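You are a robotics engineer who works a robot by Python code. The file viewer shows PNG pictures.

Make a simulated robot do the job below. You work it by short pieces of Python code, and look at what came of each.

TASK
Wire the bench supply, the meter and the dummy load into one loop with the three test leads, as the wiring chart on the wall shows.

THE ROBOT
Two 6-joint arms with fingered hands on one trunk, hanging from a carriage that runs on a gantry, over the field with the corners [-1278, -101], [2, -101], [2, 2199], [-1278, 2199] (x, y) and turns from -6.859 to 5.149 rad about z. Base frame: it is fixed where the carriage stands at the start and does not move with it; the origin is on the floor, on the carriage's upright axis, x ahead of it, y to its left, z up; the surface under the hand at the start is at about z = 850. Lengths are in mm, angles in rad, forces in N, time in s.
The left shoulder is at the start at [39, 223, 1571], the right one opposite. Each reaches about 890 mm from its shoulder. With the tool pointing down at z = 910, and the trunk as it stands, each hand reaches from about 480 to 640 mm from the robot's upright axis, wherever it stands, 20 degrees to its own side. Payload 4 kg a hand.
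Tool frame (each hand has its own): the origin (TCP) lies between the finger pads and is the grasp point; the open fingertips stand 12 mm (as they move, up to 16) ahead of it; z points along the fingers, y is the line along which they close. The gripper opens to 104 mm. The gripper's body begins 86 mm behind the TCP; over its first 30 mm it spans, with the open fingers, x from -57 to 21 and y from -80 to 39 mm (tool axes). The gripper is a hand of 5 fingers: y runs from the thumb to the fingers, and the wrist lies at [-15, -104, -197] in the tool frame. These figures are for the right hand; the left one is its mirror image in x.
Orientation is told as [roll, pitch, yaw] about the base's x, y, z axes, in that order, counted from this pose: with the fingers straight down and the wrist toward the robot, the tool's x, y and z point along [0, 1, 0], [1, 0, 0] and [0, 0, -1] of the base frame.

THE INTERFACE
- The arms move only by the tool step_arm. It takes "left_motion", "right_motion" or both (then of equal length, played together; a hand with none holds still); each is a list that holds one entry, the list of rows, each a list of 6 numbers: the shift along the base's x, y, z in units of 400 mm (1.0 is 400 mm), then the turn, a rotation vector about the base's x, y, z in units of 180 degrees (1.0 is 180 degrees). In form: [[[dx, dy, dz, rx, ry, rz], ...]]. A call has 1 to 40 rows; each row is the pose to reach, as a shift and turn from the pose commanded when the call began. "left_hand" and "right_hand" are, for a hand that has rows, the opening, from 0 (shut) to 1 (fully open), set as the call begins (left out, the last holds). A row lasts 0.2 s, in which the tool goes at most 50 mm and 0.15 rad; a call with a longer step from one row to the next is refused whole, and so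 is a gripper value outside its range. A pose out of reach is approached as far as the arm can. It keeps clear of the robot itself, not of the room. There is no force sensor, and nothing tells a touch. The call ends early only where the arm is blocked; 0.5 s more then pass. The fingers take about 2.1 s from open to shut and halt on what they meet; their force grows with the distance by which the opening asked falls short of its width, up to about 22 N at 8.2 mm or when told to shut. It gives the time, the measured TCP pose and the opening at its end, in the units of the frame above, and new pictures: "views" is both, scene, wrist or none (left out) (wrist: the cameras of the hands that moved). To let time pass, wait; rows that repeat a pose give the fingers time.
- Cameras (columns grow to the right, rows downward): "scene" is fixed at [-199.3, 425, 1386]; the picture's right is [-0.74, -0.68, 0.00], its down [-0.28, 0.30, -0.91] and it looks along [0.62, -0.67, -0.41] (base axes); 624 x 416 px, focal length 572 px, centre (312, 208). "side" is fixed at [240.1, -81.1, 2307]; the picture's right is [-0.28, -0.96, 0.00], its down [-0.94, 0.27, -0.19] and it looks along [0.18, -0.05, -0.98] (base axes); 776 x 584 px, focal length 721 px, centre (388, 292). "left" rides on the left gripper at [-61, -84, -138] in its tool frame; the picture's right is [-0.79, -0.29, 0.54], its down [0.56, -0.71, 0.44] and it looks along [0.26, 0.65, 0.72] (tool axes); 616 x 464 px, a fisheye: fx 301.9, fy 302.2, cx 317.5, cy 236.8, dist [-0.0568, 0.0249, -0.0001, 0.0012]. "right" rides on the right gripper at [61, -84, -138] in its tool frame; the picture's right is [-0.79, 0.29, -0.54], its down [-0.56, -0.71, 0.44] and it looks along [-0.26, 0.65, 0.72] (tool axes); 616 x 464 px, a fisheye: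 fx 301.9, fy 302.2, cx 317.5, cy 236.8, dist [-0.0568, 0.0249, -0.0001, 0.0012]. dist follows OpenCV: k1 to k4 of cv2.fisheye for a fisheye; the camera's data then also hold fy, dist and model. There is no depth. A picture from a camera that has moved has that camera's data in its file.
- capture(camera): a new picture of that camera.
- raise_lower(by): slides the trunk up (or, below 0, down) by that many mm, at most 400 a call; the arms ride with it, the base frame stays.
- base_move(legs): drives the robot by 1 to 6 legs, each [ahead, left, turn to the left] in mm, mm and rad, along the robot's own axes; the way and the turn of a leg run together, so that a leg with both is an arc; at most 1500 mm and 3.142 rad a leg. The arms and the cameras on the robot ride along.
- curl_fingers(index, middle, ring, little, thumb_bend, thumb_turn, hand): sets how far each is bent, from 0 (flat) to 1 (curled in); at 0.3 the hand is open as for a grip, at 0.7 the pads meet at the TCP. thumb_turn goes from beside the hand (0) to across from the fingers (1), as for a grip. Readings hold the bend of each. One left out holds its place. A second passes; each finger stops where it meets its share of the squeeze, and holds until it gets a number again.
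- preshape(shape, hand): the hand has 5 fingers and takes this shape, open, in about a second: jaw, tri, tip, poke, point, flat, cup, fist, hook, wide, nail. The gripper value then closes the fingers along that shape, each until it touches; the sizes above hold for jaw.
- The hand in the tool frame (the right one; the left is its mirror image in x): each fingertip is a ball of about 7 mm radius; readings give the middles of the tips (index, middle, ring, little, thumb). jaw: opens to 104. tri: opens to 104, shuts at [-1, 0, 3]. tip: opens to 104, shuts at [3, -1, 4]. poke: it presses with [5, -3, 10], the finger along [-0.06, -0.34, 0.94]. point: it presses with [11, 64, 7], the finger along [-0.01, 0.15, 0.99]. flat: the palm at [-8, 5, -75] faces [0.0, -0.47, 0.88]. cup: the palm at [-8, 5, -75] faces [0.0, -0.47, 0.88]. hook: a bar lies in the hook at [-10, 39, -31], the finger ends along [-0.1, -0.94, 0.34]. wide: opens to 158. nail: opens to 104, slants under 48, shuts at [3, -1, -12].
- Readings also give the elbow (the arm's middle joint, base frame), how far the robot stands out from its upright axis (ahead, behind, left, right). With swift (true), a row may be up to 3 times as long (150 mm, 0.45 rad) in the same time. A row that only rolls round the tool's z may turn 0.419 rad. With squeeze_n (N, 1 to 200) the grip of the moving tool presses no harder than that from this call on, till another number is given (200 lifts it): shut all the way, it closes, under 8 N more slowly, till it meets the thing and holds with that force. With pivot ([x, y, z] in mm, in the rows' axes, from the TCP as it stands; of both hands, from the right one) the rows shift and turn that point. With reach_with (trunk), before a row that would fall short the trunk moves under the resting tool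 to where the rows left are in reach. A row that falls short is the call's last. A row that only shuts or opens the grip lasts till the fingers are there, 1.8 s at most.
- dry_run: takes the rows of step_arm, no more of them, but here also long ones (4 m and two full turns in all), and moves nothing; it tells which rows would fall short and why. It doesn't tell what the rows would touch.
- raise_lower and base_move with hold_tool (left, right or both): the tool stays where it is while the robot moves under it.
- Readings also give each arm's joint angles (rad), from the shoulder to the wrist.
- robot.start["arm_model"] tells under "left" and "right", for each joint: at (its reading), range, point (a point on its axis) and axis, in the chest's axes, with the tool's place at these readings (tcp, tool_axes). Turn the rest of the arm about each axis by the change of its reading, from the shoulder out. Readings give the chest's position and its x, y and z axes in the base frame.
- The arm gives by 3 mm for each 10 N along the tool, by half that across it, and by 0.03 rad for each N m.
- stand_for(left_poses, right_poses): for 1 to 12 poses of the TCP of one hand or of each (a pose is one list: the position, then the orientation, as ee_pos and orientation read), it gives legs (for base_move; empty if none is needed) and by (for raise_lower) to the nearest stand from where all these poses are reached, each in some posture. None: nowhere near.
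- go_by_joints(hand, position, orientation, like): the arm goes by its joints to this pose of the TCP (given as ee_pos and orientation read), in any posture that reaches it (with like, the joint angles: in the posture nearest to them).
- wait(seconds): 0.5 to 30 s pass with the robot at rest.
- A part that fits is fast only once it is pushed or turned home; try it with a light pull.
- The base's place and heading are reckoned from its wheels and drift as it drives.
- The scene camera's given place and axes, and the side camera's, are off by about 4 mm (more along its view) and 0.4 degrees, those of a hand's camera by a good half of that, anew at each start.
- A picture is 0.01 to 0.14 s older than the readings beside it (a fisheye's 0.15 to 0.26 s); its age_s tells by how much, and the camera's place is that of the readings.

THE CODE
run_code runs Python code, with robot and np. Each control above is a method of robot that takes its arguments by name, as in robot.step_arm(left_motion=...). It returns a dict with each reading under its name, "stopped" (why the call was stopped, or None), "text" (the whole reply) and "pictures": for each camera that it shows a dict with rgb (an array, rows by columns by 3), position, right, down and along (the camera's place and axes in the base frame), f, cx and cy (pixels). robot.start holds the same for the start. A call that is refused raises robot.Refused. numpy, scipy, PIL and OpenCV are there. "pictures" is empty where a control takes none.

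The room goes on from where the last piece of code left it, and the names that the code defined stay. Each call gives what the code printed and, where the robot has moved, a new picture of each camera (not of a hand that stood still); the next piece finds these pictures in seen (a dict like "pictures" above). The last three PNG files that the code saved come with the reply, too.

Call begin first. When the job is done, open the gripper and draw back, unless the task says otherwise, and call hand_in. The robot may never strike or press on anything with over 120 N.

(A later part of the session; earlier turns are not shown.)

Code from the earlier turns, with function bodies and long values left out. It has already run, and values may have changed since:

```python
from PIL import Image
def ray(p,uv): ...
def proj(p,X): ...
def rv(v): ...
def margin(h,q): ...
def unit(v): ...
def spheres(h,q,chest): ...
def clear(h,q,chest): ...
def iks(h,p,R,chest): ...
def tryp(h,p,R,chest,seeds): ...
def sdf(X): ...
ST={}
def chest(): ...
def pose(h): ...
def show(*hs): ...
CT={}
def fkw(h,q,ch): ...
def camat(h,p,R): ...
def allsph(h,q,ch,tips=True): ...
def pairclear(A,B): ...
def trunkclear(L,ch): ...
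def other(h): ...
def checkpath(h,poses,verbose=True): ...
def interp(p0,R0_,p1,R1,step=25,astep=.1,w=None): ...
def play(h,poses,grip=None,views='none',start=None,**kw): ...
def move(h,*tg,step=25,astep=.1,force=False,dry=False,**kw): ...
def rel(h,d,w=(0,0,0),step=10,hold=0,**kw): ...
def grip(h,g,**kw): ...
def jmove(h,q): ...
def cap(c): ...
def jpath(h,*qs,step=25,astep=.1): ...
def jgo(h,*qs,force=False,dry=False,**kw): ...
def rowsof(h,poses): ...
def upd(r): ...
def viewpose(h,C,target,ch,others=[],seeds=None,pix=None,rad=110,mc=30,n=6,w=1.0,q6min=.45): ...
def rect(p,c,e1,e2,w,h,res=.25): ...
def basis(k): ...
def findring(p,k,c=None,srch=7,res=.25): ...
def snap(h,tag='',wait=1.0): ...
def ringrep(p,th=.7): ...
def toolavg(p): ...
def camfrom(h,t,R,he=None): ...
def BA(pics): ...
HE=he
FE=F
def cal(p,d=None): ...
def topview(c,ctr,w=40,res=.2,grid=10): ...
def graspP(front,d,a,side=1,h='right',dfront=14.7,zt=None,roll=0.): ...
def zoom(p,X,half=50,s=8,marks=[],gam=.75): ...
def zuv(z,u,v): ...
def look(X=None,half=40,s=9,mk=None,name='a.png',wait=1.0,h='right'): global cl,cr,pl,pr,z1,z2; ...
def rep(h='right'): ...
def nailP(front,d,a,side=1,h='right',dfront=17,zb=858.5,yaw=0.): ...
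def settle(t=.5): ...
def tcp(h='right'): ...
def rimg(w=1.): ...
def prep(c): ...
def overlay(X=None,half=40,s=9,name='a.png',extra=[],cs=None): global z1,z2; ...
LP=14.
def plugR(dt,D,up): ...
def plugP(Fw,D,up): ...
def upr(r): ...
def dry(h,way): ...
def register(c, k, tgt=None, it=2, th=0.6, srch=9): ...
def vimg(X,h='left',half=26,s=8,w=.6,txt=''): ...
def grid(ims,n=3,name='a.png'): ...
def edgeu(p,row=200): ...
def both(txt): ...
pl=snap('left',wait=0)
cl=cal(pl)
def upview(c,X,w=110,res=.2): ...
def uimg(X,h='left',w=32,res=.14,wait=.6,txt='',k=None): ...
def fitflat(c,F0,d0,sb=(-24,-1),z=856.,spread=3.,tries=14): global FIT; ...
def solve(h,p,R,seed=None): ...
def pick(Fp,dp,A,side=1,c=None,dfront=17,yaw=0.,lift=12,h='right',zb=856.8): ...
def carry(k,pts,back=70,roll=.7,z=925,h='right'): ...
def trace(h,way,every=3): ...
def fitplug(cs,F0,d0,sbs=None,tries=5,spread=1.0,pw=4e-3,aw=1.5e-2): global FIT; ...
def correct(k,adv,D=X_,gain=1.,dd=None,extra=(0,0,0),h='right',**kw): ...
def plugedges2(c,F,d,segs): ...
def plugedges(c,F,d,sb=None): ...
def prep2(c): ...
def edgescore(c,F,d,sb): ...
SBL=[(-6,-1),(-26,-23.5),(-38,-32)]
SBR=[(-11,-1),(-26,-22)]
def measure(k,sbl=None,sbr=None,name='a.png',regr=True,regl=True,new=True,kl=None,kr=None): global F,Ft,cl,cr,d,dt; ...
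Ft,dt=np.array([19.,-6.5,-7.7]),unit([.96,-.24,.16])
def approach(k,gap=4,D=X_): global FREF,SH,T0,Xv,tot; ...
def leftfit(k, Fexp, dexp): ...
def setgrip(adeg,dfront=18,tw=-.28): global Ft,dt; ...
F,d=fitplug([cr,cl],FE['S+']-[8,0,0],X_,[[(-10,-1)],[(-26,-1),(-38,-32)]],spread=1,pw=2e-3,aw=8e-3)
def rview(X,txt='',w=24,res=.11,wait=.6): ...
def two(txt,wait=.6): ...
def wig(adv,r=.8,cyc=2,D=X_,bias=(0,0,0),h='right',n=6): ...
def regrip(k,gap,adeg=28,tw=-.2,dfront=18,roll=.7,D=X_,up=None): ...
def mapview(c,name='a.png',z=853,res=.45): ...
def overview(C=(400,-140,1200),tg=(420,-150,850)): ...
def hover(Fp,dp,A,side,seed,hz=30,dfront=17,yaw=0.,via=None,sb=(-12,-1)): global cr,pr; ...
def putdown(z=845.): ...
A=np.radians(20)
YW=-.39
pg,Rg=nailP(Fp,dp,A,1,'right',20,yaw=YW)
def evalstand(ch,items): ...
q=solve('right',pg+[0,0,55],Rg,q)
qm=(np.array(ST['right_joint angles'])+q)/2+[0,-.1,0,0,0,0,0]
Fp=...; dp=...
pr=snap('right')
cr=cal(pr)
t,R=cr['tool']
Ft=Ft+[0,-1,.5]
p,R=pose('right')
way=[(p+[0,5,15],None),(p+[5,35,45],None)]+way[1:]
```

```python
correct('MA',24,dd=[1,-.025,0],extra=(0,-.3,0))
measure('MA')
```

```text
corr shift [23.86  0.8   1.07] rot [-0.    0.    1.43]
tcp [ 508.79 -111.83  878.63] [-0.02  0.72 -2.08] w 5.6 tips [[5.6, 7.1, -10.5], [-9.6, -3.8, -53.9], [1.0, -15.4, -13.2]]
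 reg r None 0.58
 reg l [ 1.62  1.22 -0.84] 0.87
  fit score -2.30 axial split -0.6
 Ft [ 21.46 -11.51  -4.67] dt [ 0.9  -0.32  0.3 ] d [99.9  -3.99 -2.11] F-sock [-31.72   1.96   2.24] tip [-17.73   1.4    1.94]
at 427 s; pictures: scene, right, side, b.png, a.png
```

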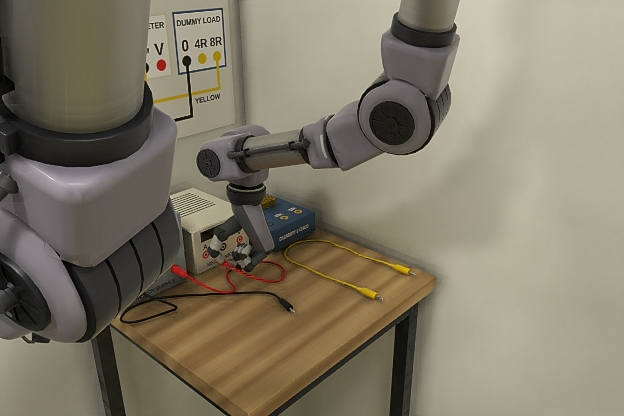

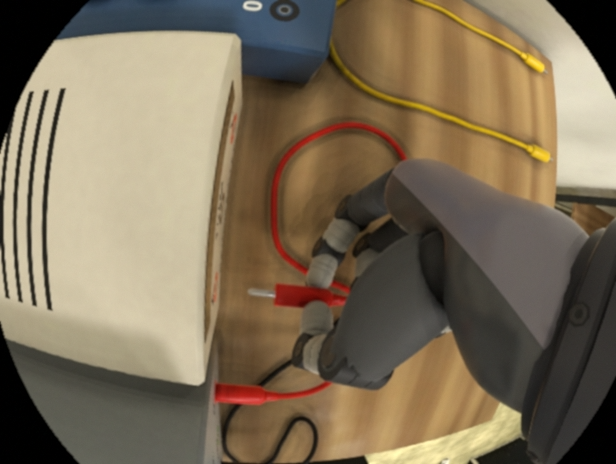

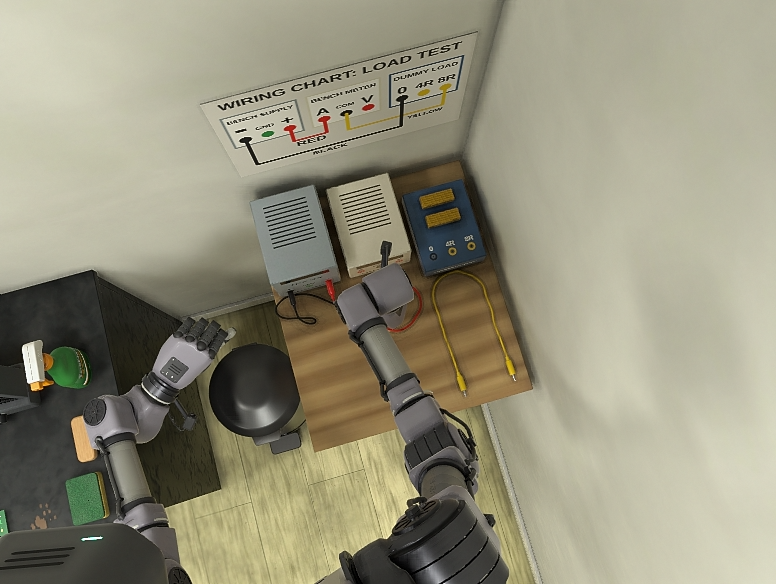

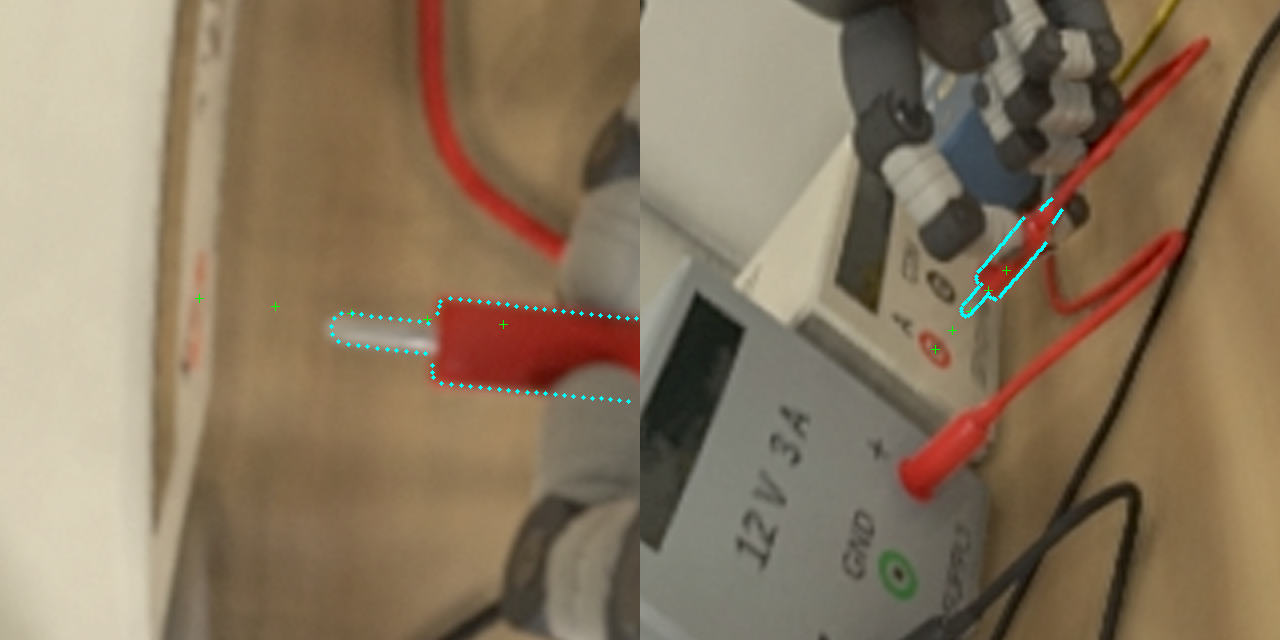

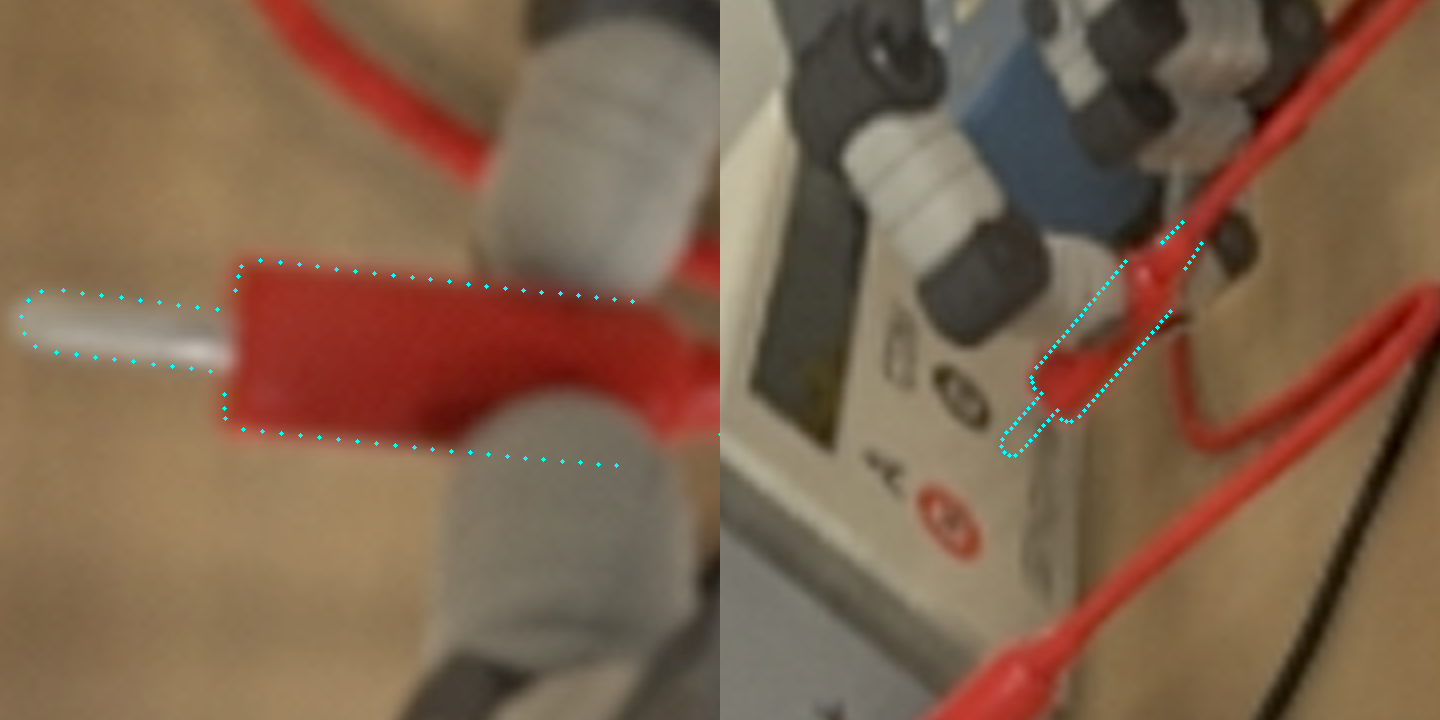

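```python
def regman(c,k,uv):
    o,dd=ray(c,uv);v=FE[k]-o;sh=v-dd*(v@dd);c['position']=c['position']+sh;print('  manual reg',sh)
def refit(k,sbl=None,sbr=None):
    global F,d,Ft,dt
    t,R=cr['tool']
    F,d=fitplug([cr,cl],cr['position']+R@(Ft-CT['right'][0]-HE['right'][:3]),R@dt,[sbr or SBR,sbl or SBL],spread=1.2,pw=2e-3,aw=8e-3)
    Fr=FIT[0][0];Ft=R.T@(Fr-cr['position'])+CT['right'][0]+HE['right'][:3];dt=R.T@d
    print(' Ft',Ft,'dt',dt,'d',d*100,'F-sock',F-FE[k],'tip',F+d*LP-FE[k])
def reggraze(c,k):
    # centre of the ring's colour blob, for flat views
    uv=proj(c,FE[k]);u0,v0=np.round(uv).astype(int);im=c['rgb'][v0-25:v0+26,u0-8:u0+9].astype(float)
    w=(im[...,0]-im[...,1])/im.sum(2) if k in('MA','S+') else -im.sum(2)
    return w
uv=proj(cr,FE['MA'])+np.array([-1,15])/4
regman(cr,'MA',uv);refit('MA');overlay(X=FE['MA']-[18,0,0],half=45,s=8,extra=[FE['MA']-[j,0,0] for j in(0,10,20,30,40)])
```

```text
manual reg [ 0.01 -1.84 -0.61]
  fit score -2.30 axial split 0.5
 Ft [ 21.44 -11.51  -4.72] dt [ 0.9  -0.33  0.29] d [99.89 -4.46 -1.38] F-sock [-31.16   0.06   1.66] tip [-17.18  -0.56   1.46]
at 427 s; pictures: a.png
```

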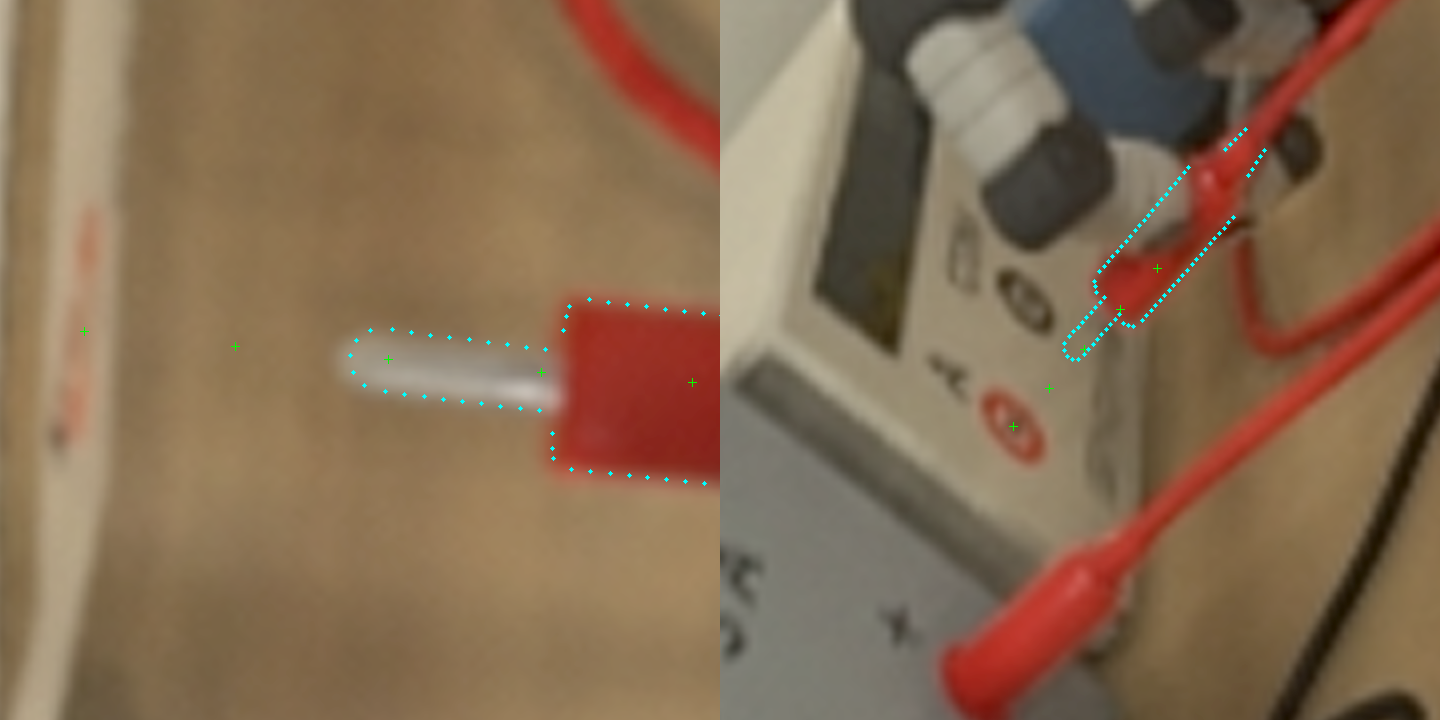

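```python
SH=cl['position']-cal(pl)['position'];Xv=FE['MA']-[15,0,0]
correct('MA',13.5,dd=[1,-.025,0],extra=(0,-.15,.55))
ims=[two('-3')];tot=-3
for adv in(3,3):
    rel('right',[adv,0,0]);tot+=adv;ims.append(two(str(tot)))
grid(ims)
```

```text
corr shift [13.36 -0.48 -0.91] rot [-0.    0.    1.43]
[521.1, -114.0, 877.5] [-0.016, 0.721, -2.053] w 5.6 [[5.6, 7.1, -10.5], [-9.6, -3.8, -53.9], [1.0, -15.4, -13.2]]
[524.7, -113.6, 878.2] [-0.016, 0.721, -2.053] w 5.6 [[5.6, 7.1, -10.5], [-9.6, -3.8, -53.9], [1.0, -15.4, -13.2]]
[527.5, -114.9, 877.3] [-0.016, 0.721, -2.053] w 5.6 [[5.6, 7.1, -10.5], [-9.6, -3.8, -53.9], [1.0, -15.4, -13.2]]
at 431 s; pictures: scene, right, side, a.png
```

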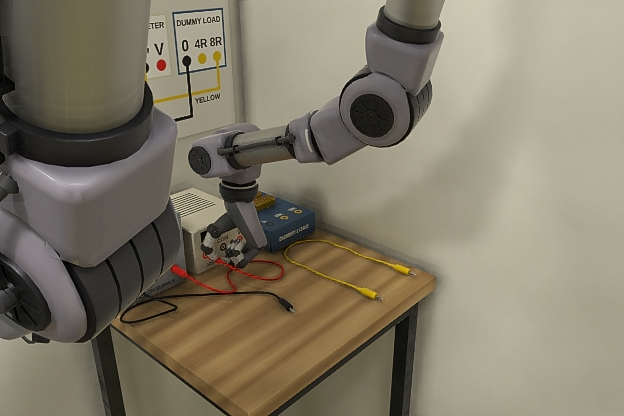

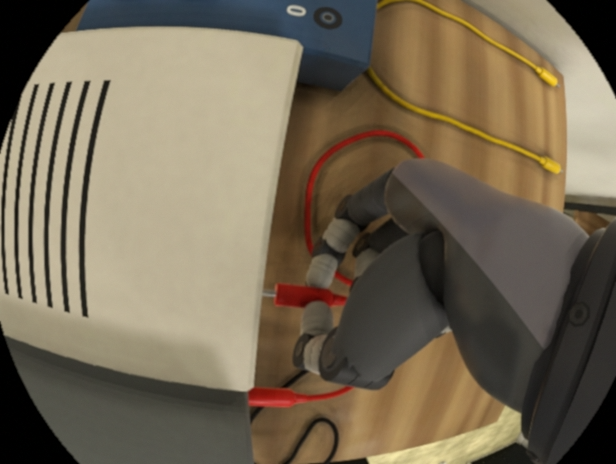

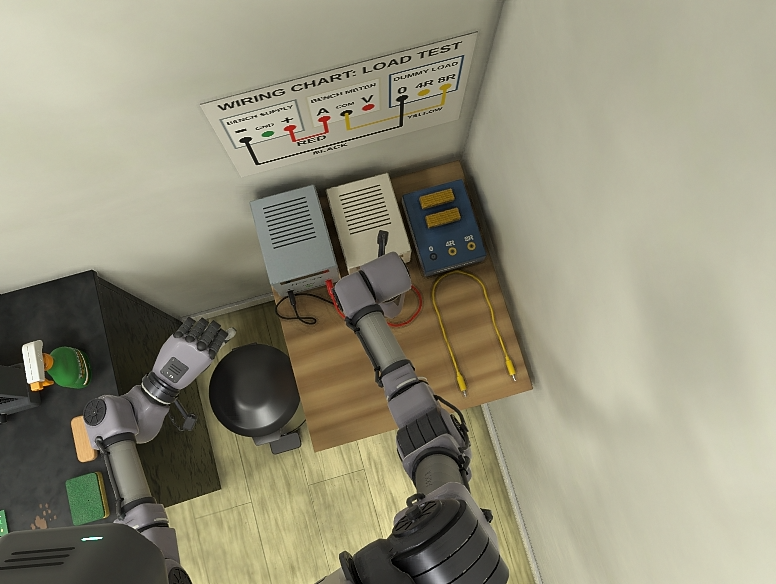

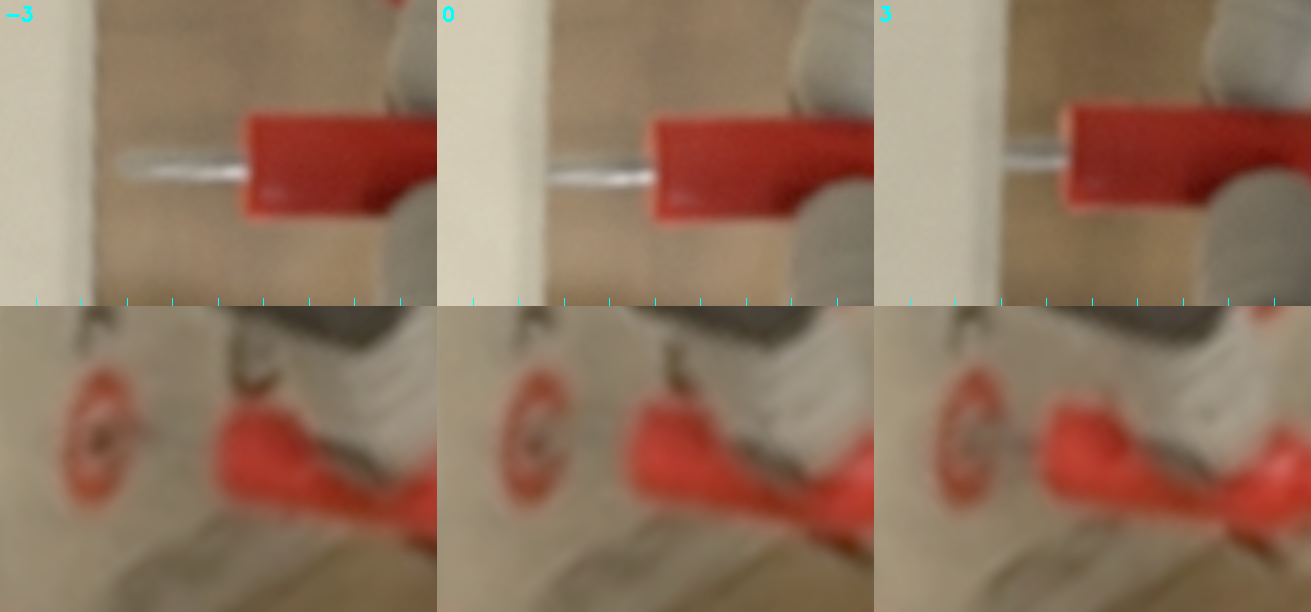

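```python
grip('right',0.0,squeeze_n=16);ims=[]
for adv,b in((5,.25),(5,.15),(4,.05)):
    wig(adv,r=.6,cyc=1,bias=(0,0,b*adv));tot+=adv;ims.append(two(str(tot)))
grid(ims)
```

```text
[530.6, -114.4, 877.8] [-0.019, 0.715, -2.054] w 3.9 [[6.2, 5.5, -12.4], [-9.9, -3.6, -59.0], [-0.1, -14.5, -12.8]]
[534.0, -114.1, 877.9] [-0.02, 0.717, -2.055] w 3.9 [[6.2, 5.5, -12.4], [-9.9, -3.6, -59.0], [0.2, -13.1, -14.6]]
[535.8, -114.7, 878.1] [-0.023, 0.715, -2.059] w 3.8 [[6.2, 5.5, -12.4], [-9.9, -3.6, -59.0], [0.2, -13.1, -14.6]]
at 438 s; pictures: scene, right, side, a.png
```

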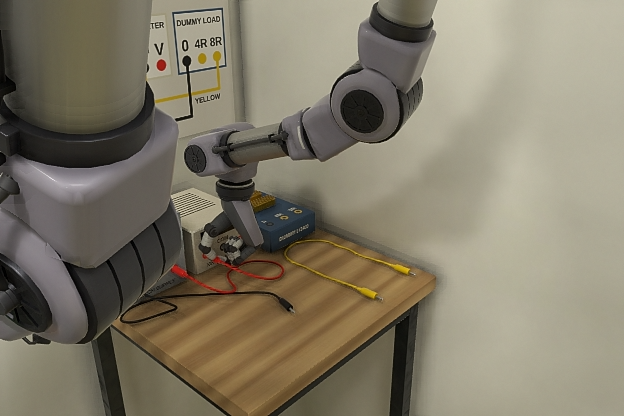

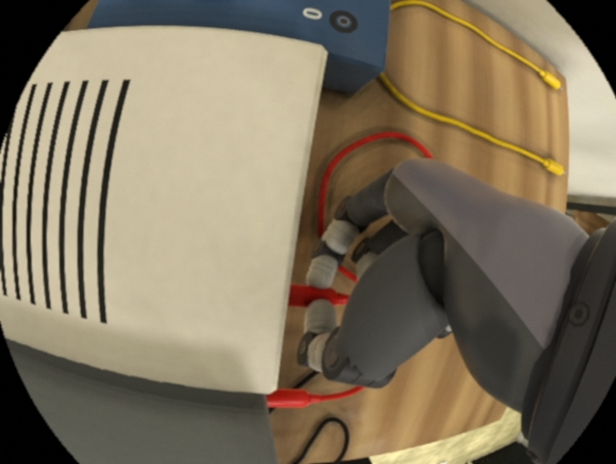

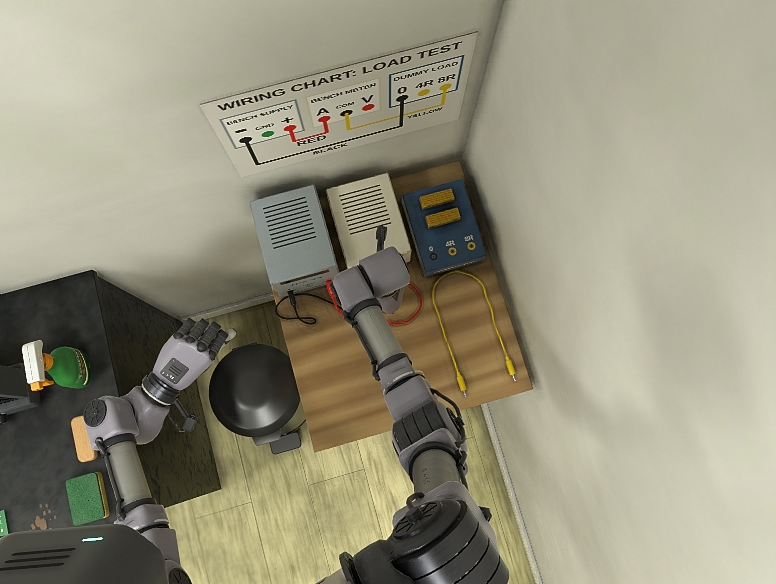

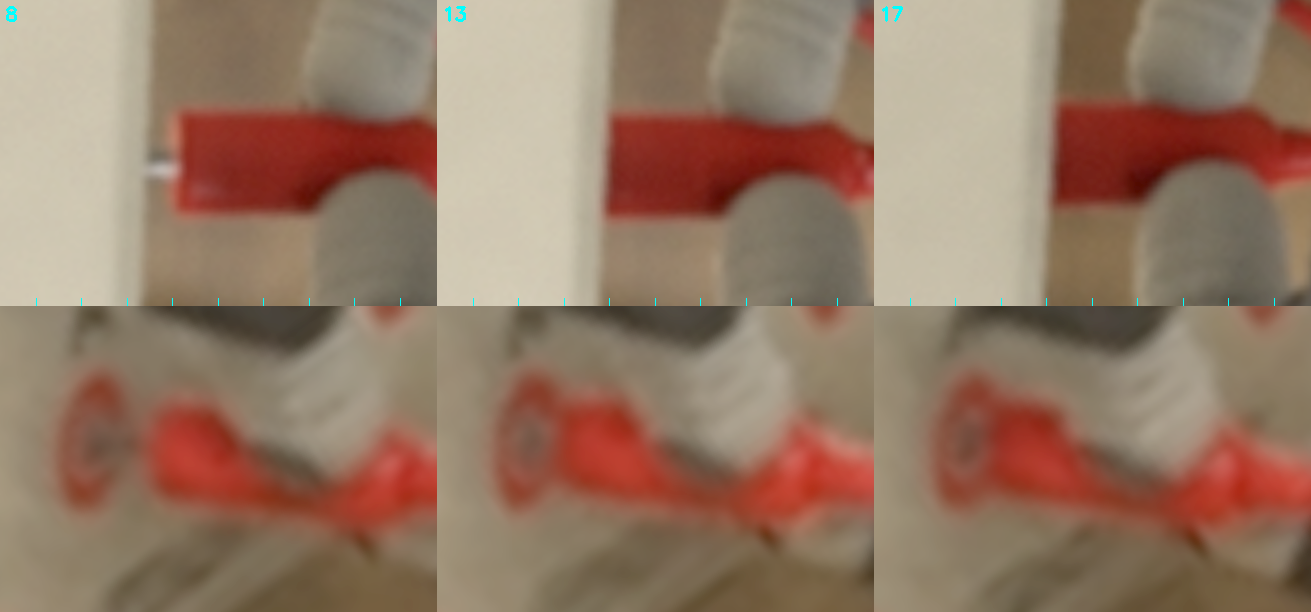

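```python
ims=[]
for adv,b in((2.5,(0,.6,.5)),(2.5,(0,.3,.3)),(2,(0,0,0))):
    wig(adv,r=.8,cyc=1,bias=b);tot+=adv;ims.append(two(str(tot)))
grid(ims)
```

```text
[537.5, -112.5, 878.5] [-0.023, 0.715, -2.059] w 2.7 [[6.5, 5.5, -11.3], [-9.9, -3.6, -59.0], [0.4, -13.4, -13.0]]
[540.9, -112.6, 877.2] [-0.023, 0.715, -2.059] w 2.2 [[6.5, 5.5, -11.3], [-9.9, -3.6, -59.0], [0.8, -12.6, -13.0]]
[541.7, -112.2, 877.6] [-0.025, 0.715, -2.061] w 2.8 [[6.5, 5.5, -11.3], [-9.9, -3.6, -59.0], [-0.1, -12.7, -12.5]]
at 445 s; pictures: scene, right, side, a.png
```

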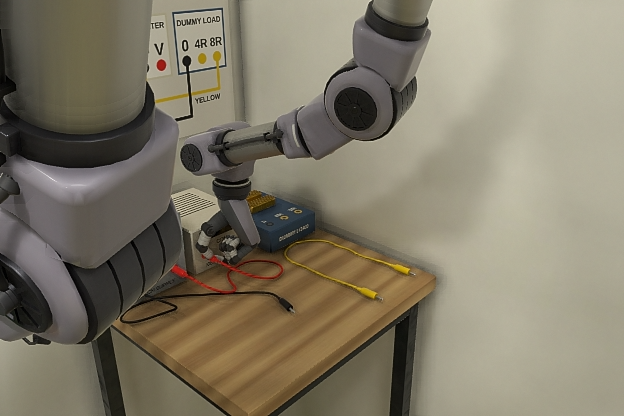

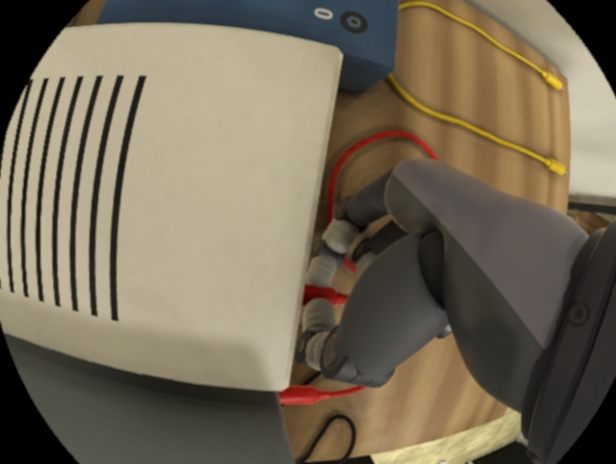

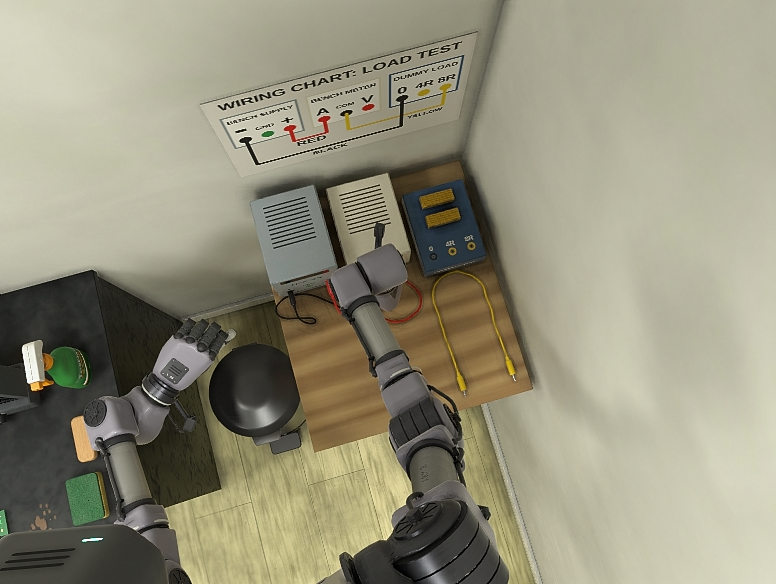

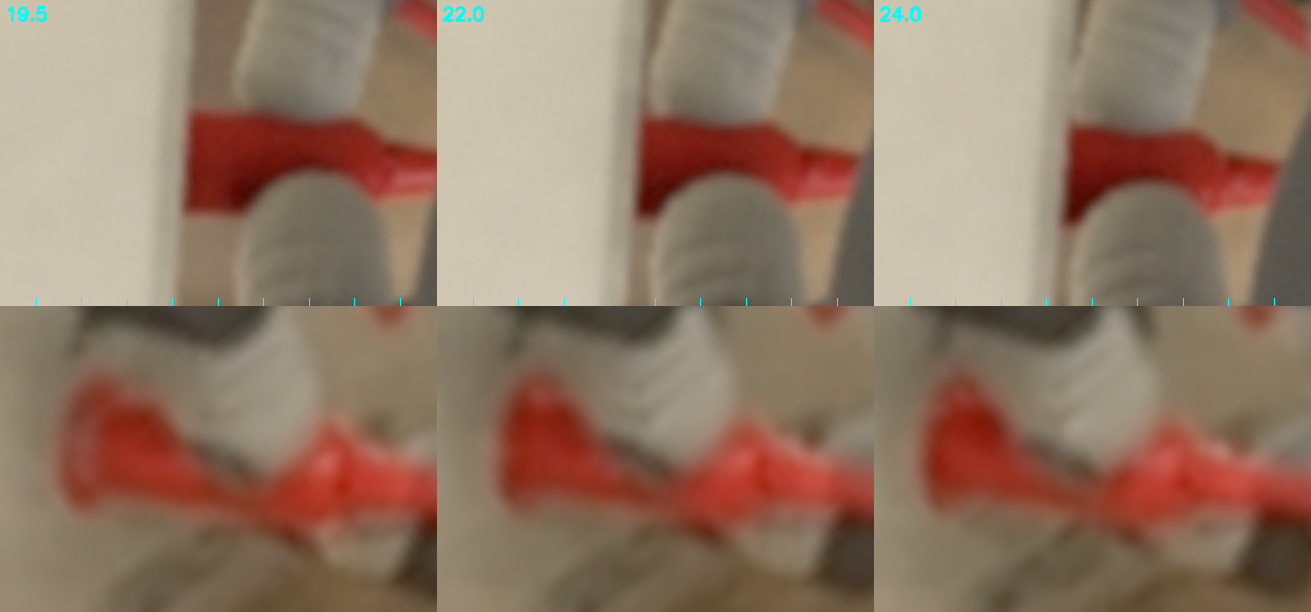

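```python
rel('right',[-5.5,-.6,-1.6],step=3);grip('right',0.22);ims=[two('open')]
rel('right',upr(.65)*25+[-4,0,0],step=6);rel('right',[-25,0,10],step=15);ims.append(two('away'))
grid(ims,n=2,name='b.png')
rel('right',[-40,0,70],step=20)
qo=overview();jgo('right',qo)
pr=snap('right');cr=cal(pr);mapview(cr)
```

```text
[544.3, -112.8, 878.2] [-0.016, 0.719, -2.053] w 23.6 [[8.3, 19.1, -11.8], [-10.1, -4.3, -46.8], [0.5, -20.1, -12.4]]
[513.9, -127.3, 909.1] [-0.016, 0.719, -2.052] w 23.6 [[8.3, 19.1, -11.8], [-10.1, -4.3, -46.8], [0.5, -20.1, -12.4]]
(np.float64(0.0006115966794595293), array([-0.3 ,  0.52,  0.  ,  2.02,  0.12, -1.57,  0.5 ]))
  path right: n 20 err 0.0000 margin 0.44 clear 53 arms 213 dq 0.09 [-0.3   0.52  0.    2.02  0.12 -1.57  0.5 ]
at 457 s; pictures: scene, right, side, b.png, a.png
```

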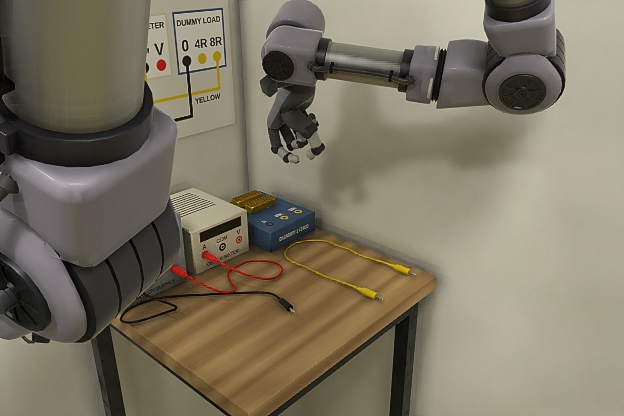

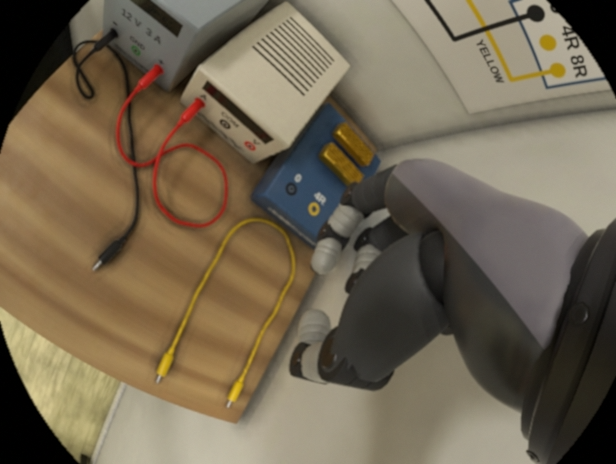

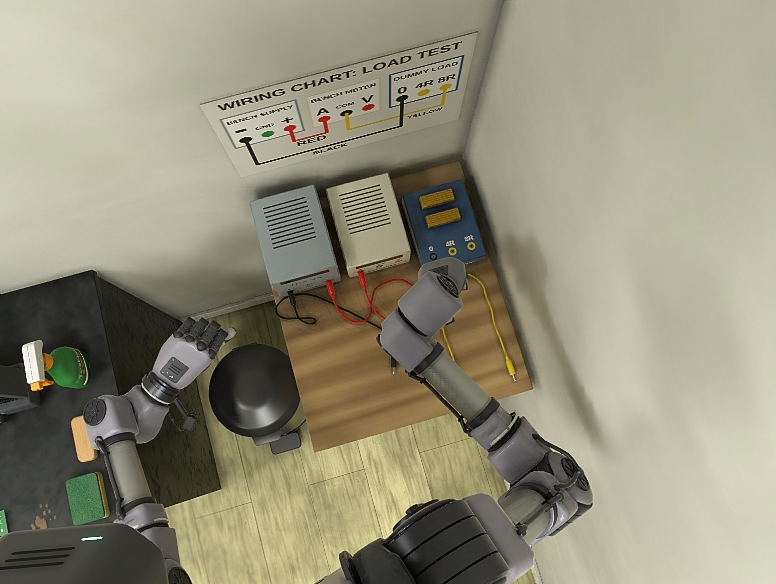

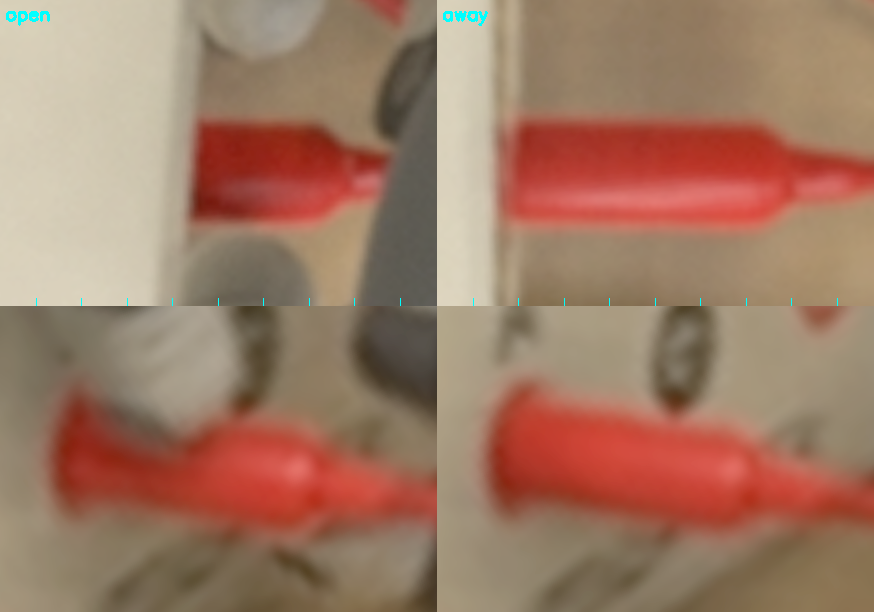

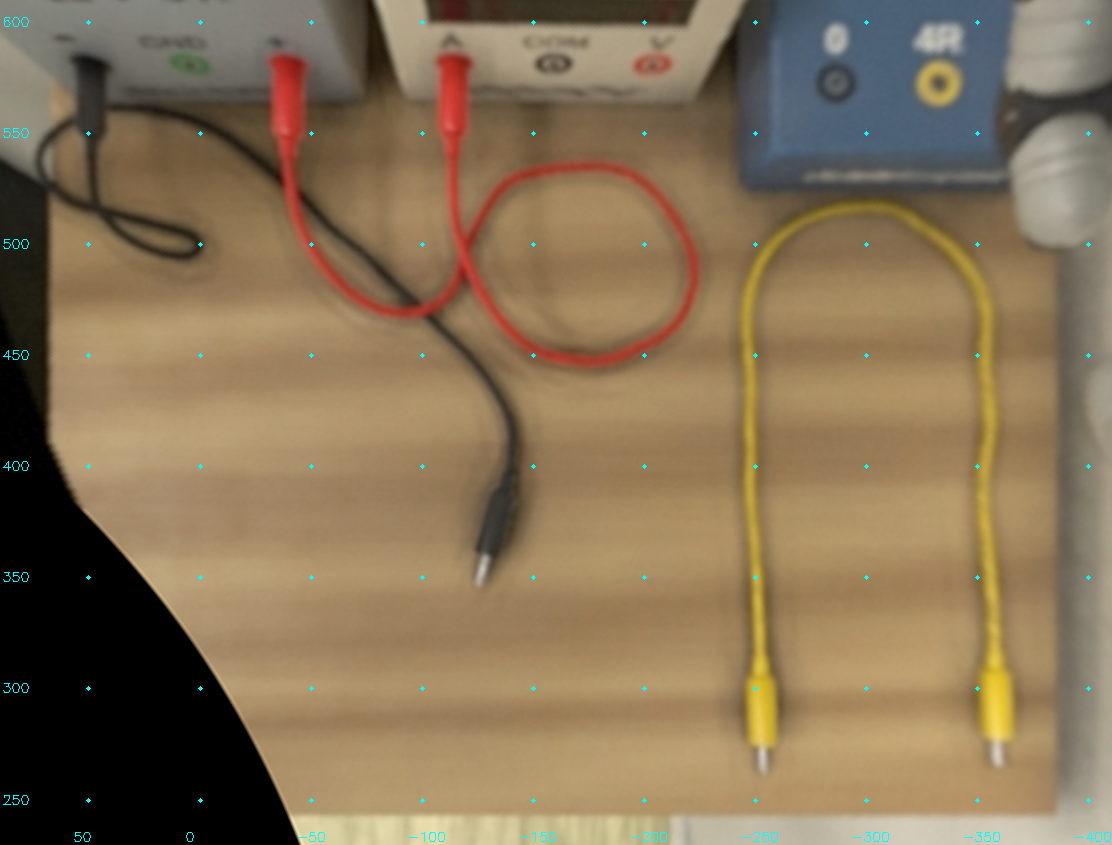

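```python
COL='yellow'
Fp,dp=fitflat(cr,[276,-253],[-1,-.02],sb=(-24,-1),spread=1.5)
hover(Fp,dp,np.radians(-10),-1,[-.4,.2,0,1.7,-.5,-1.2,1.9],dfront=13,yaw=.2)
Image.fromarray(topview(cr,[*(Fp-dp*10)[:2],856],40,.1)).save('a.png');print(Fp-dp*10)
```

```text
flat fit -1.02 [ 277.95 -251.39  856.  ] [-1.   -0.07  0.  ]
[-0.66  0.14  0.    1.7  -0.64 -1.06  2.08] 101.12727239759386 40.93963578281341 [-0.52  0.12  0.    1.32 -0.77 -0.86  2.26]
min z 925.4328357617433 min sdf 75.43283576174326
  path right: n 14 err 0.0000 margin 0.34 clear 60 arms 263 dq 0.15 [-0.66  0.14  0.    1.7  -0.64 -1.06  2.08]
  path right: n 4 err 0.0000 margin 0.32 clear 71 arms 309 dq 0.06 [-0.58  0.12  0.    1.47 -0.72 -0.93  2.18]
  off [0.29 0.74 0.27] [-0.21 -0.09  0.04]
[ 287.92 -250.68  856.  ]
at 463 s; pictures: scene, right, side, a.png
```

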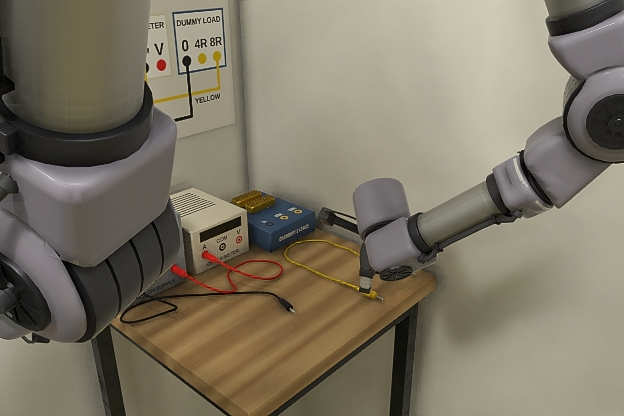

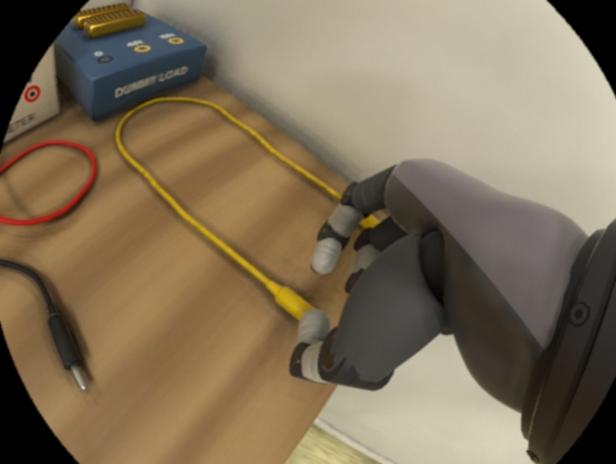

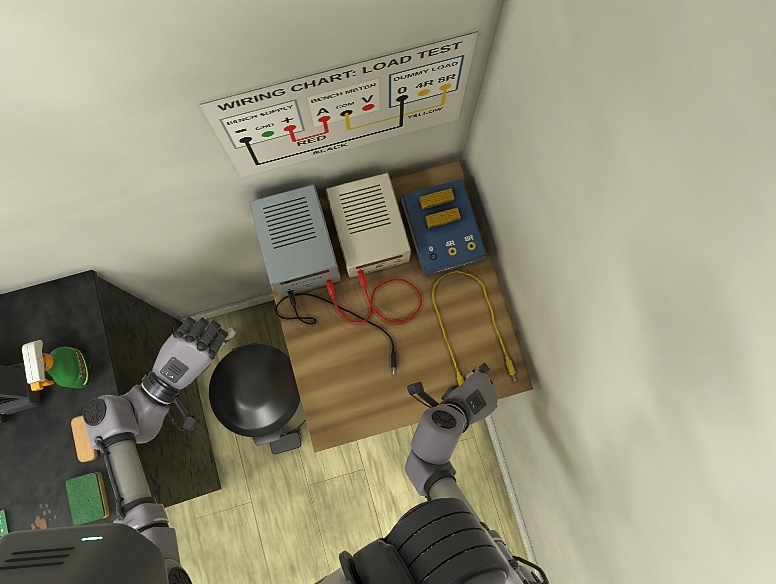

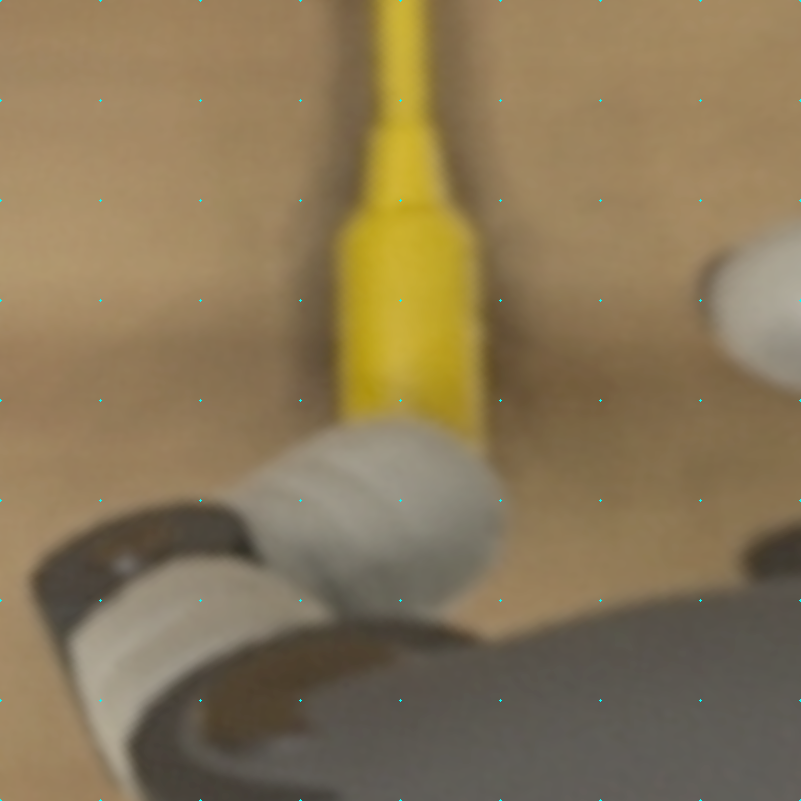

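```python
Fp=np.array([277.4,-252,856]);dp=unit([-1,-.025,0]);pick(Fp,dp,np.radians(-10),side=-1,dfront=13,lift=14,yaw=-.15)
p1=snap('right');rep()
p,R=pose('right');R2=rv([0,0,-.15])@R
move('right',([322,-185,862],R2),step=15)
putdown()
pr=snap('right');cr=cal(pr);mapview(cr,'b.png')
Fp,dp=fitflat(cr,[308,-180],[-.95,.3],sb=[(-26,-14),(-38,-32)],spread=3);overlay(cs=[cr],X=Fp-dp*10)
```

```text
[290.2, -253.5, 847.4] [0.177, 0.003, -1.691] w 23.6 [[8.3, 19.1, -11.8], [-10.1, -4.3, -46.8], [0.5, -20.1, -12.4]]
[290.9, -254.7, 844.8] [0.177, 0.003, -1.691] w 23.5 [[8.3, 19.1, -11.8], [-10.1, -4.3, -46.8], [-0.8, -19.3, -12.9]]
[290.5, -252.2, 843.6] [0.179, 0.003, -1.691] w 7.7 [[7.4, 7.2, -11.8], [-10.4, -3.8, -54.2], [0.2, -13.9, -14.0]]
[290.9, -252.7, 858.4] [0.177, 0.003, -1.691] w 6.9 [[6.5, 8.7, -12.0], [-10.3, -2.4, -53.4], [-0.6, -15.1, -12.5]]
  path right: n 5 err 0.0000 margin 0.15 clear 55 arms 203 dq 0.04 [-0.28 -0.05  0.    1.3  -0.69 -1.33  2.47]
  off [-0.1 -1.5  0.1] [-0.1   0.09 -0.11]
  flat fit -0.90 [ 309.37 -178.94  856.  ] [-0.99  0.14  0.  ]
at 478 s; pictures: scene, right, side, b.png, a.png
```

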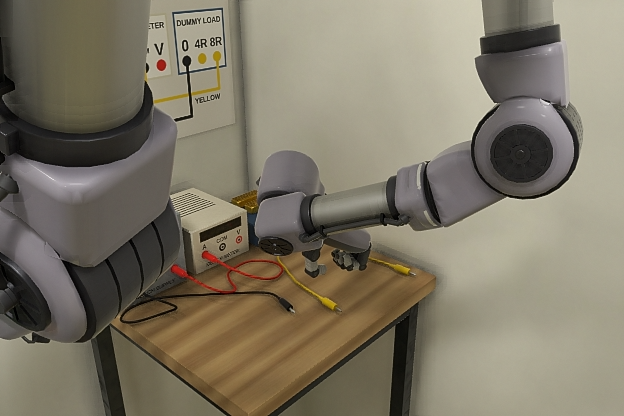

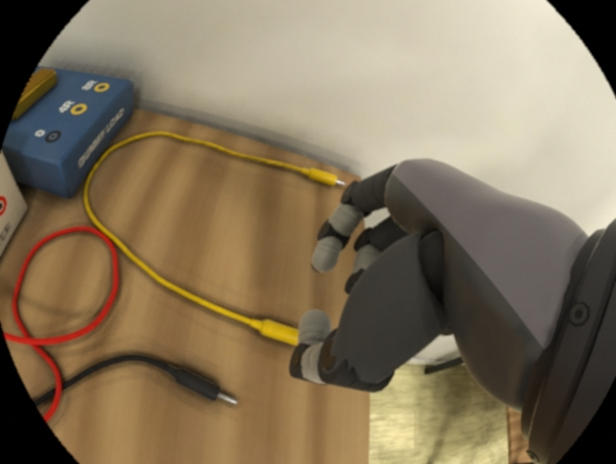

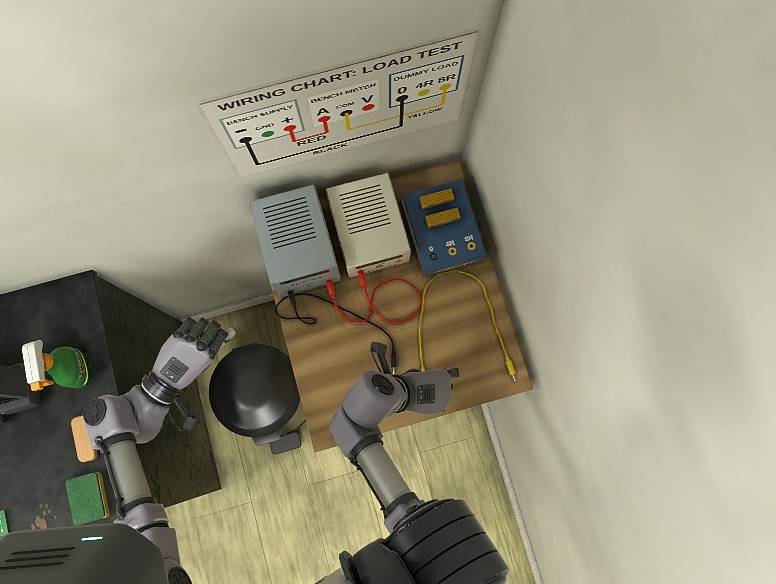

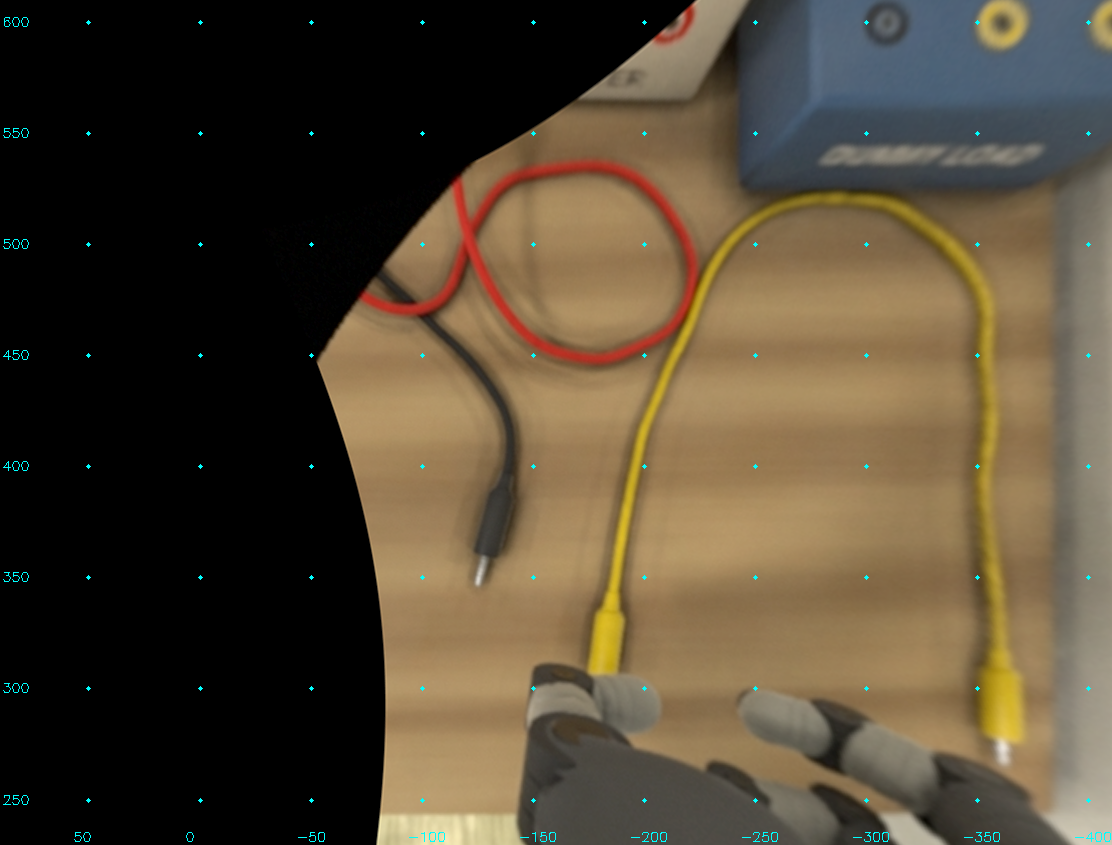

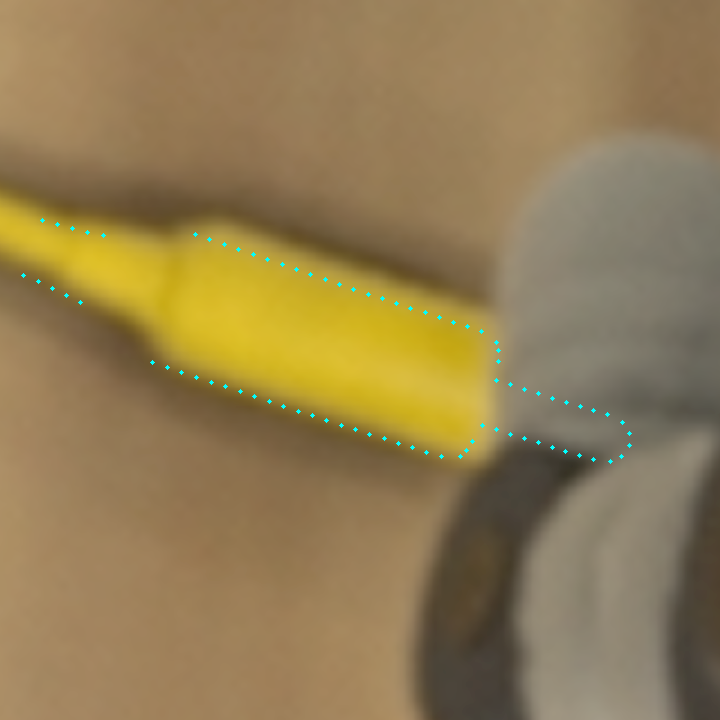

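```python
Fp=np.array([305.5,-180,856]);A=np.radians(22);YW=-.39
pg,Rg=nailP(Fp,dp,A,1,'right',20,yaw=YW)
for hz in(0,30,55):
    q=solve('right',pg+[0,0,hz],Rg,[0,.5,0,1.7,1,-1.2,-.8]);L=spheres('right',q,chest());c=sdf(L[:,:3])-L[:,3];print(q,c.min(),c.argmin(),L[c.argmin()])
qm=(np.array(ST['right_joint angles'])+q)/2+[0,-.1,0,.05,0,0,0]
poses=jpath('right',qm,q);print(min(p[2] for p,R in poses))
if jgo('right',qm,q,dry=True) and min(p[2] for p,R in poses)>880:
    jgo('right',qm,q);move('right',(pg+[0,0,30],Rg),step=15)
    pr=snap('right');cr=cal(pr);Fp,dp=fitflat(cr,Fp,dp,sb=(-14,-1),spread=2);overlay(cs=[cr],X=Fp-dp*5)
```

```text
[-0.2   0.51  0.    1.15  1.45 -1.09 -1.3 ] 27.862823852356883 11 [ 346.21 -319.14 1019.51   55.  ]
[-0.29  0.56  0.    1.33  1.46 -1.07 -1.18] 27.718737035641993 11 [ 346.78 -319.28 1049.42   55.  ]
[-0.36  0.61  0.    1.46  1.47 -1.05 -1.09] 24.466783201532166 3 [  92.89 -312.53 1275.1    65.  ]
857.397119208222
  path right: n 32 err 0.0000 margin 0.16 clear 24 arms 197 dq 0.12 [-0.36  0.61  0.    1.46  1.47 -1.05 -1.09]
at 478 s; pictures: none, as the robot has not moved
```

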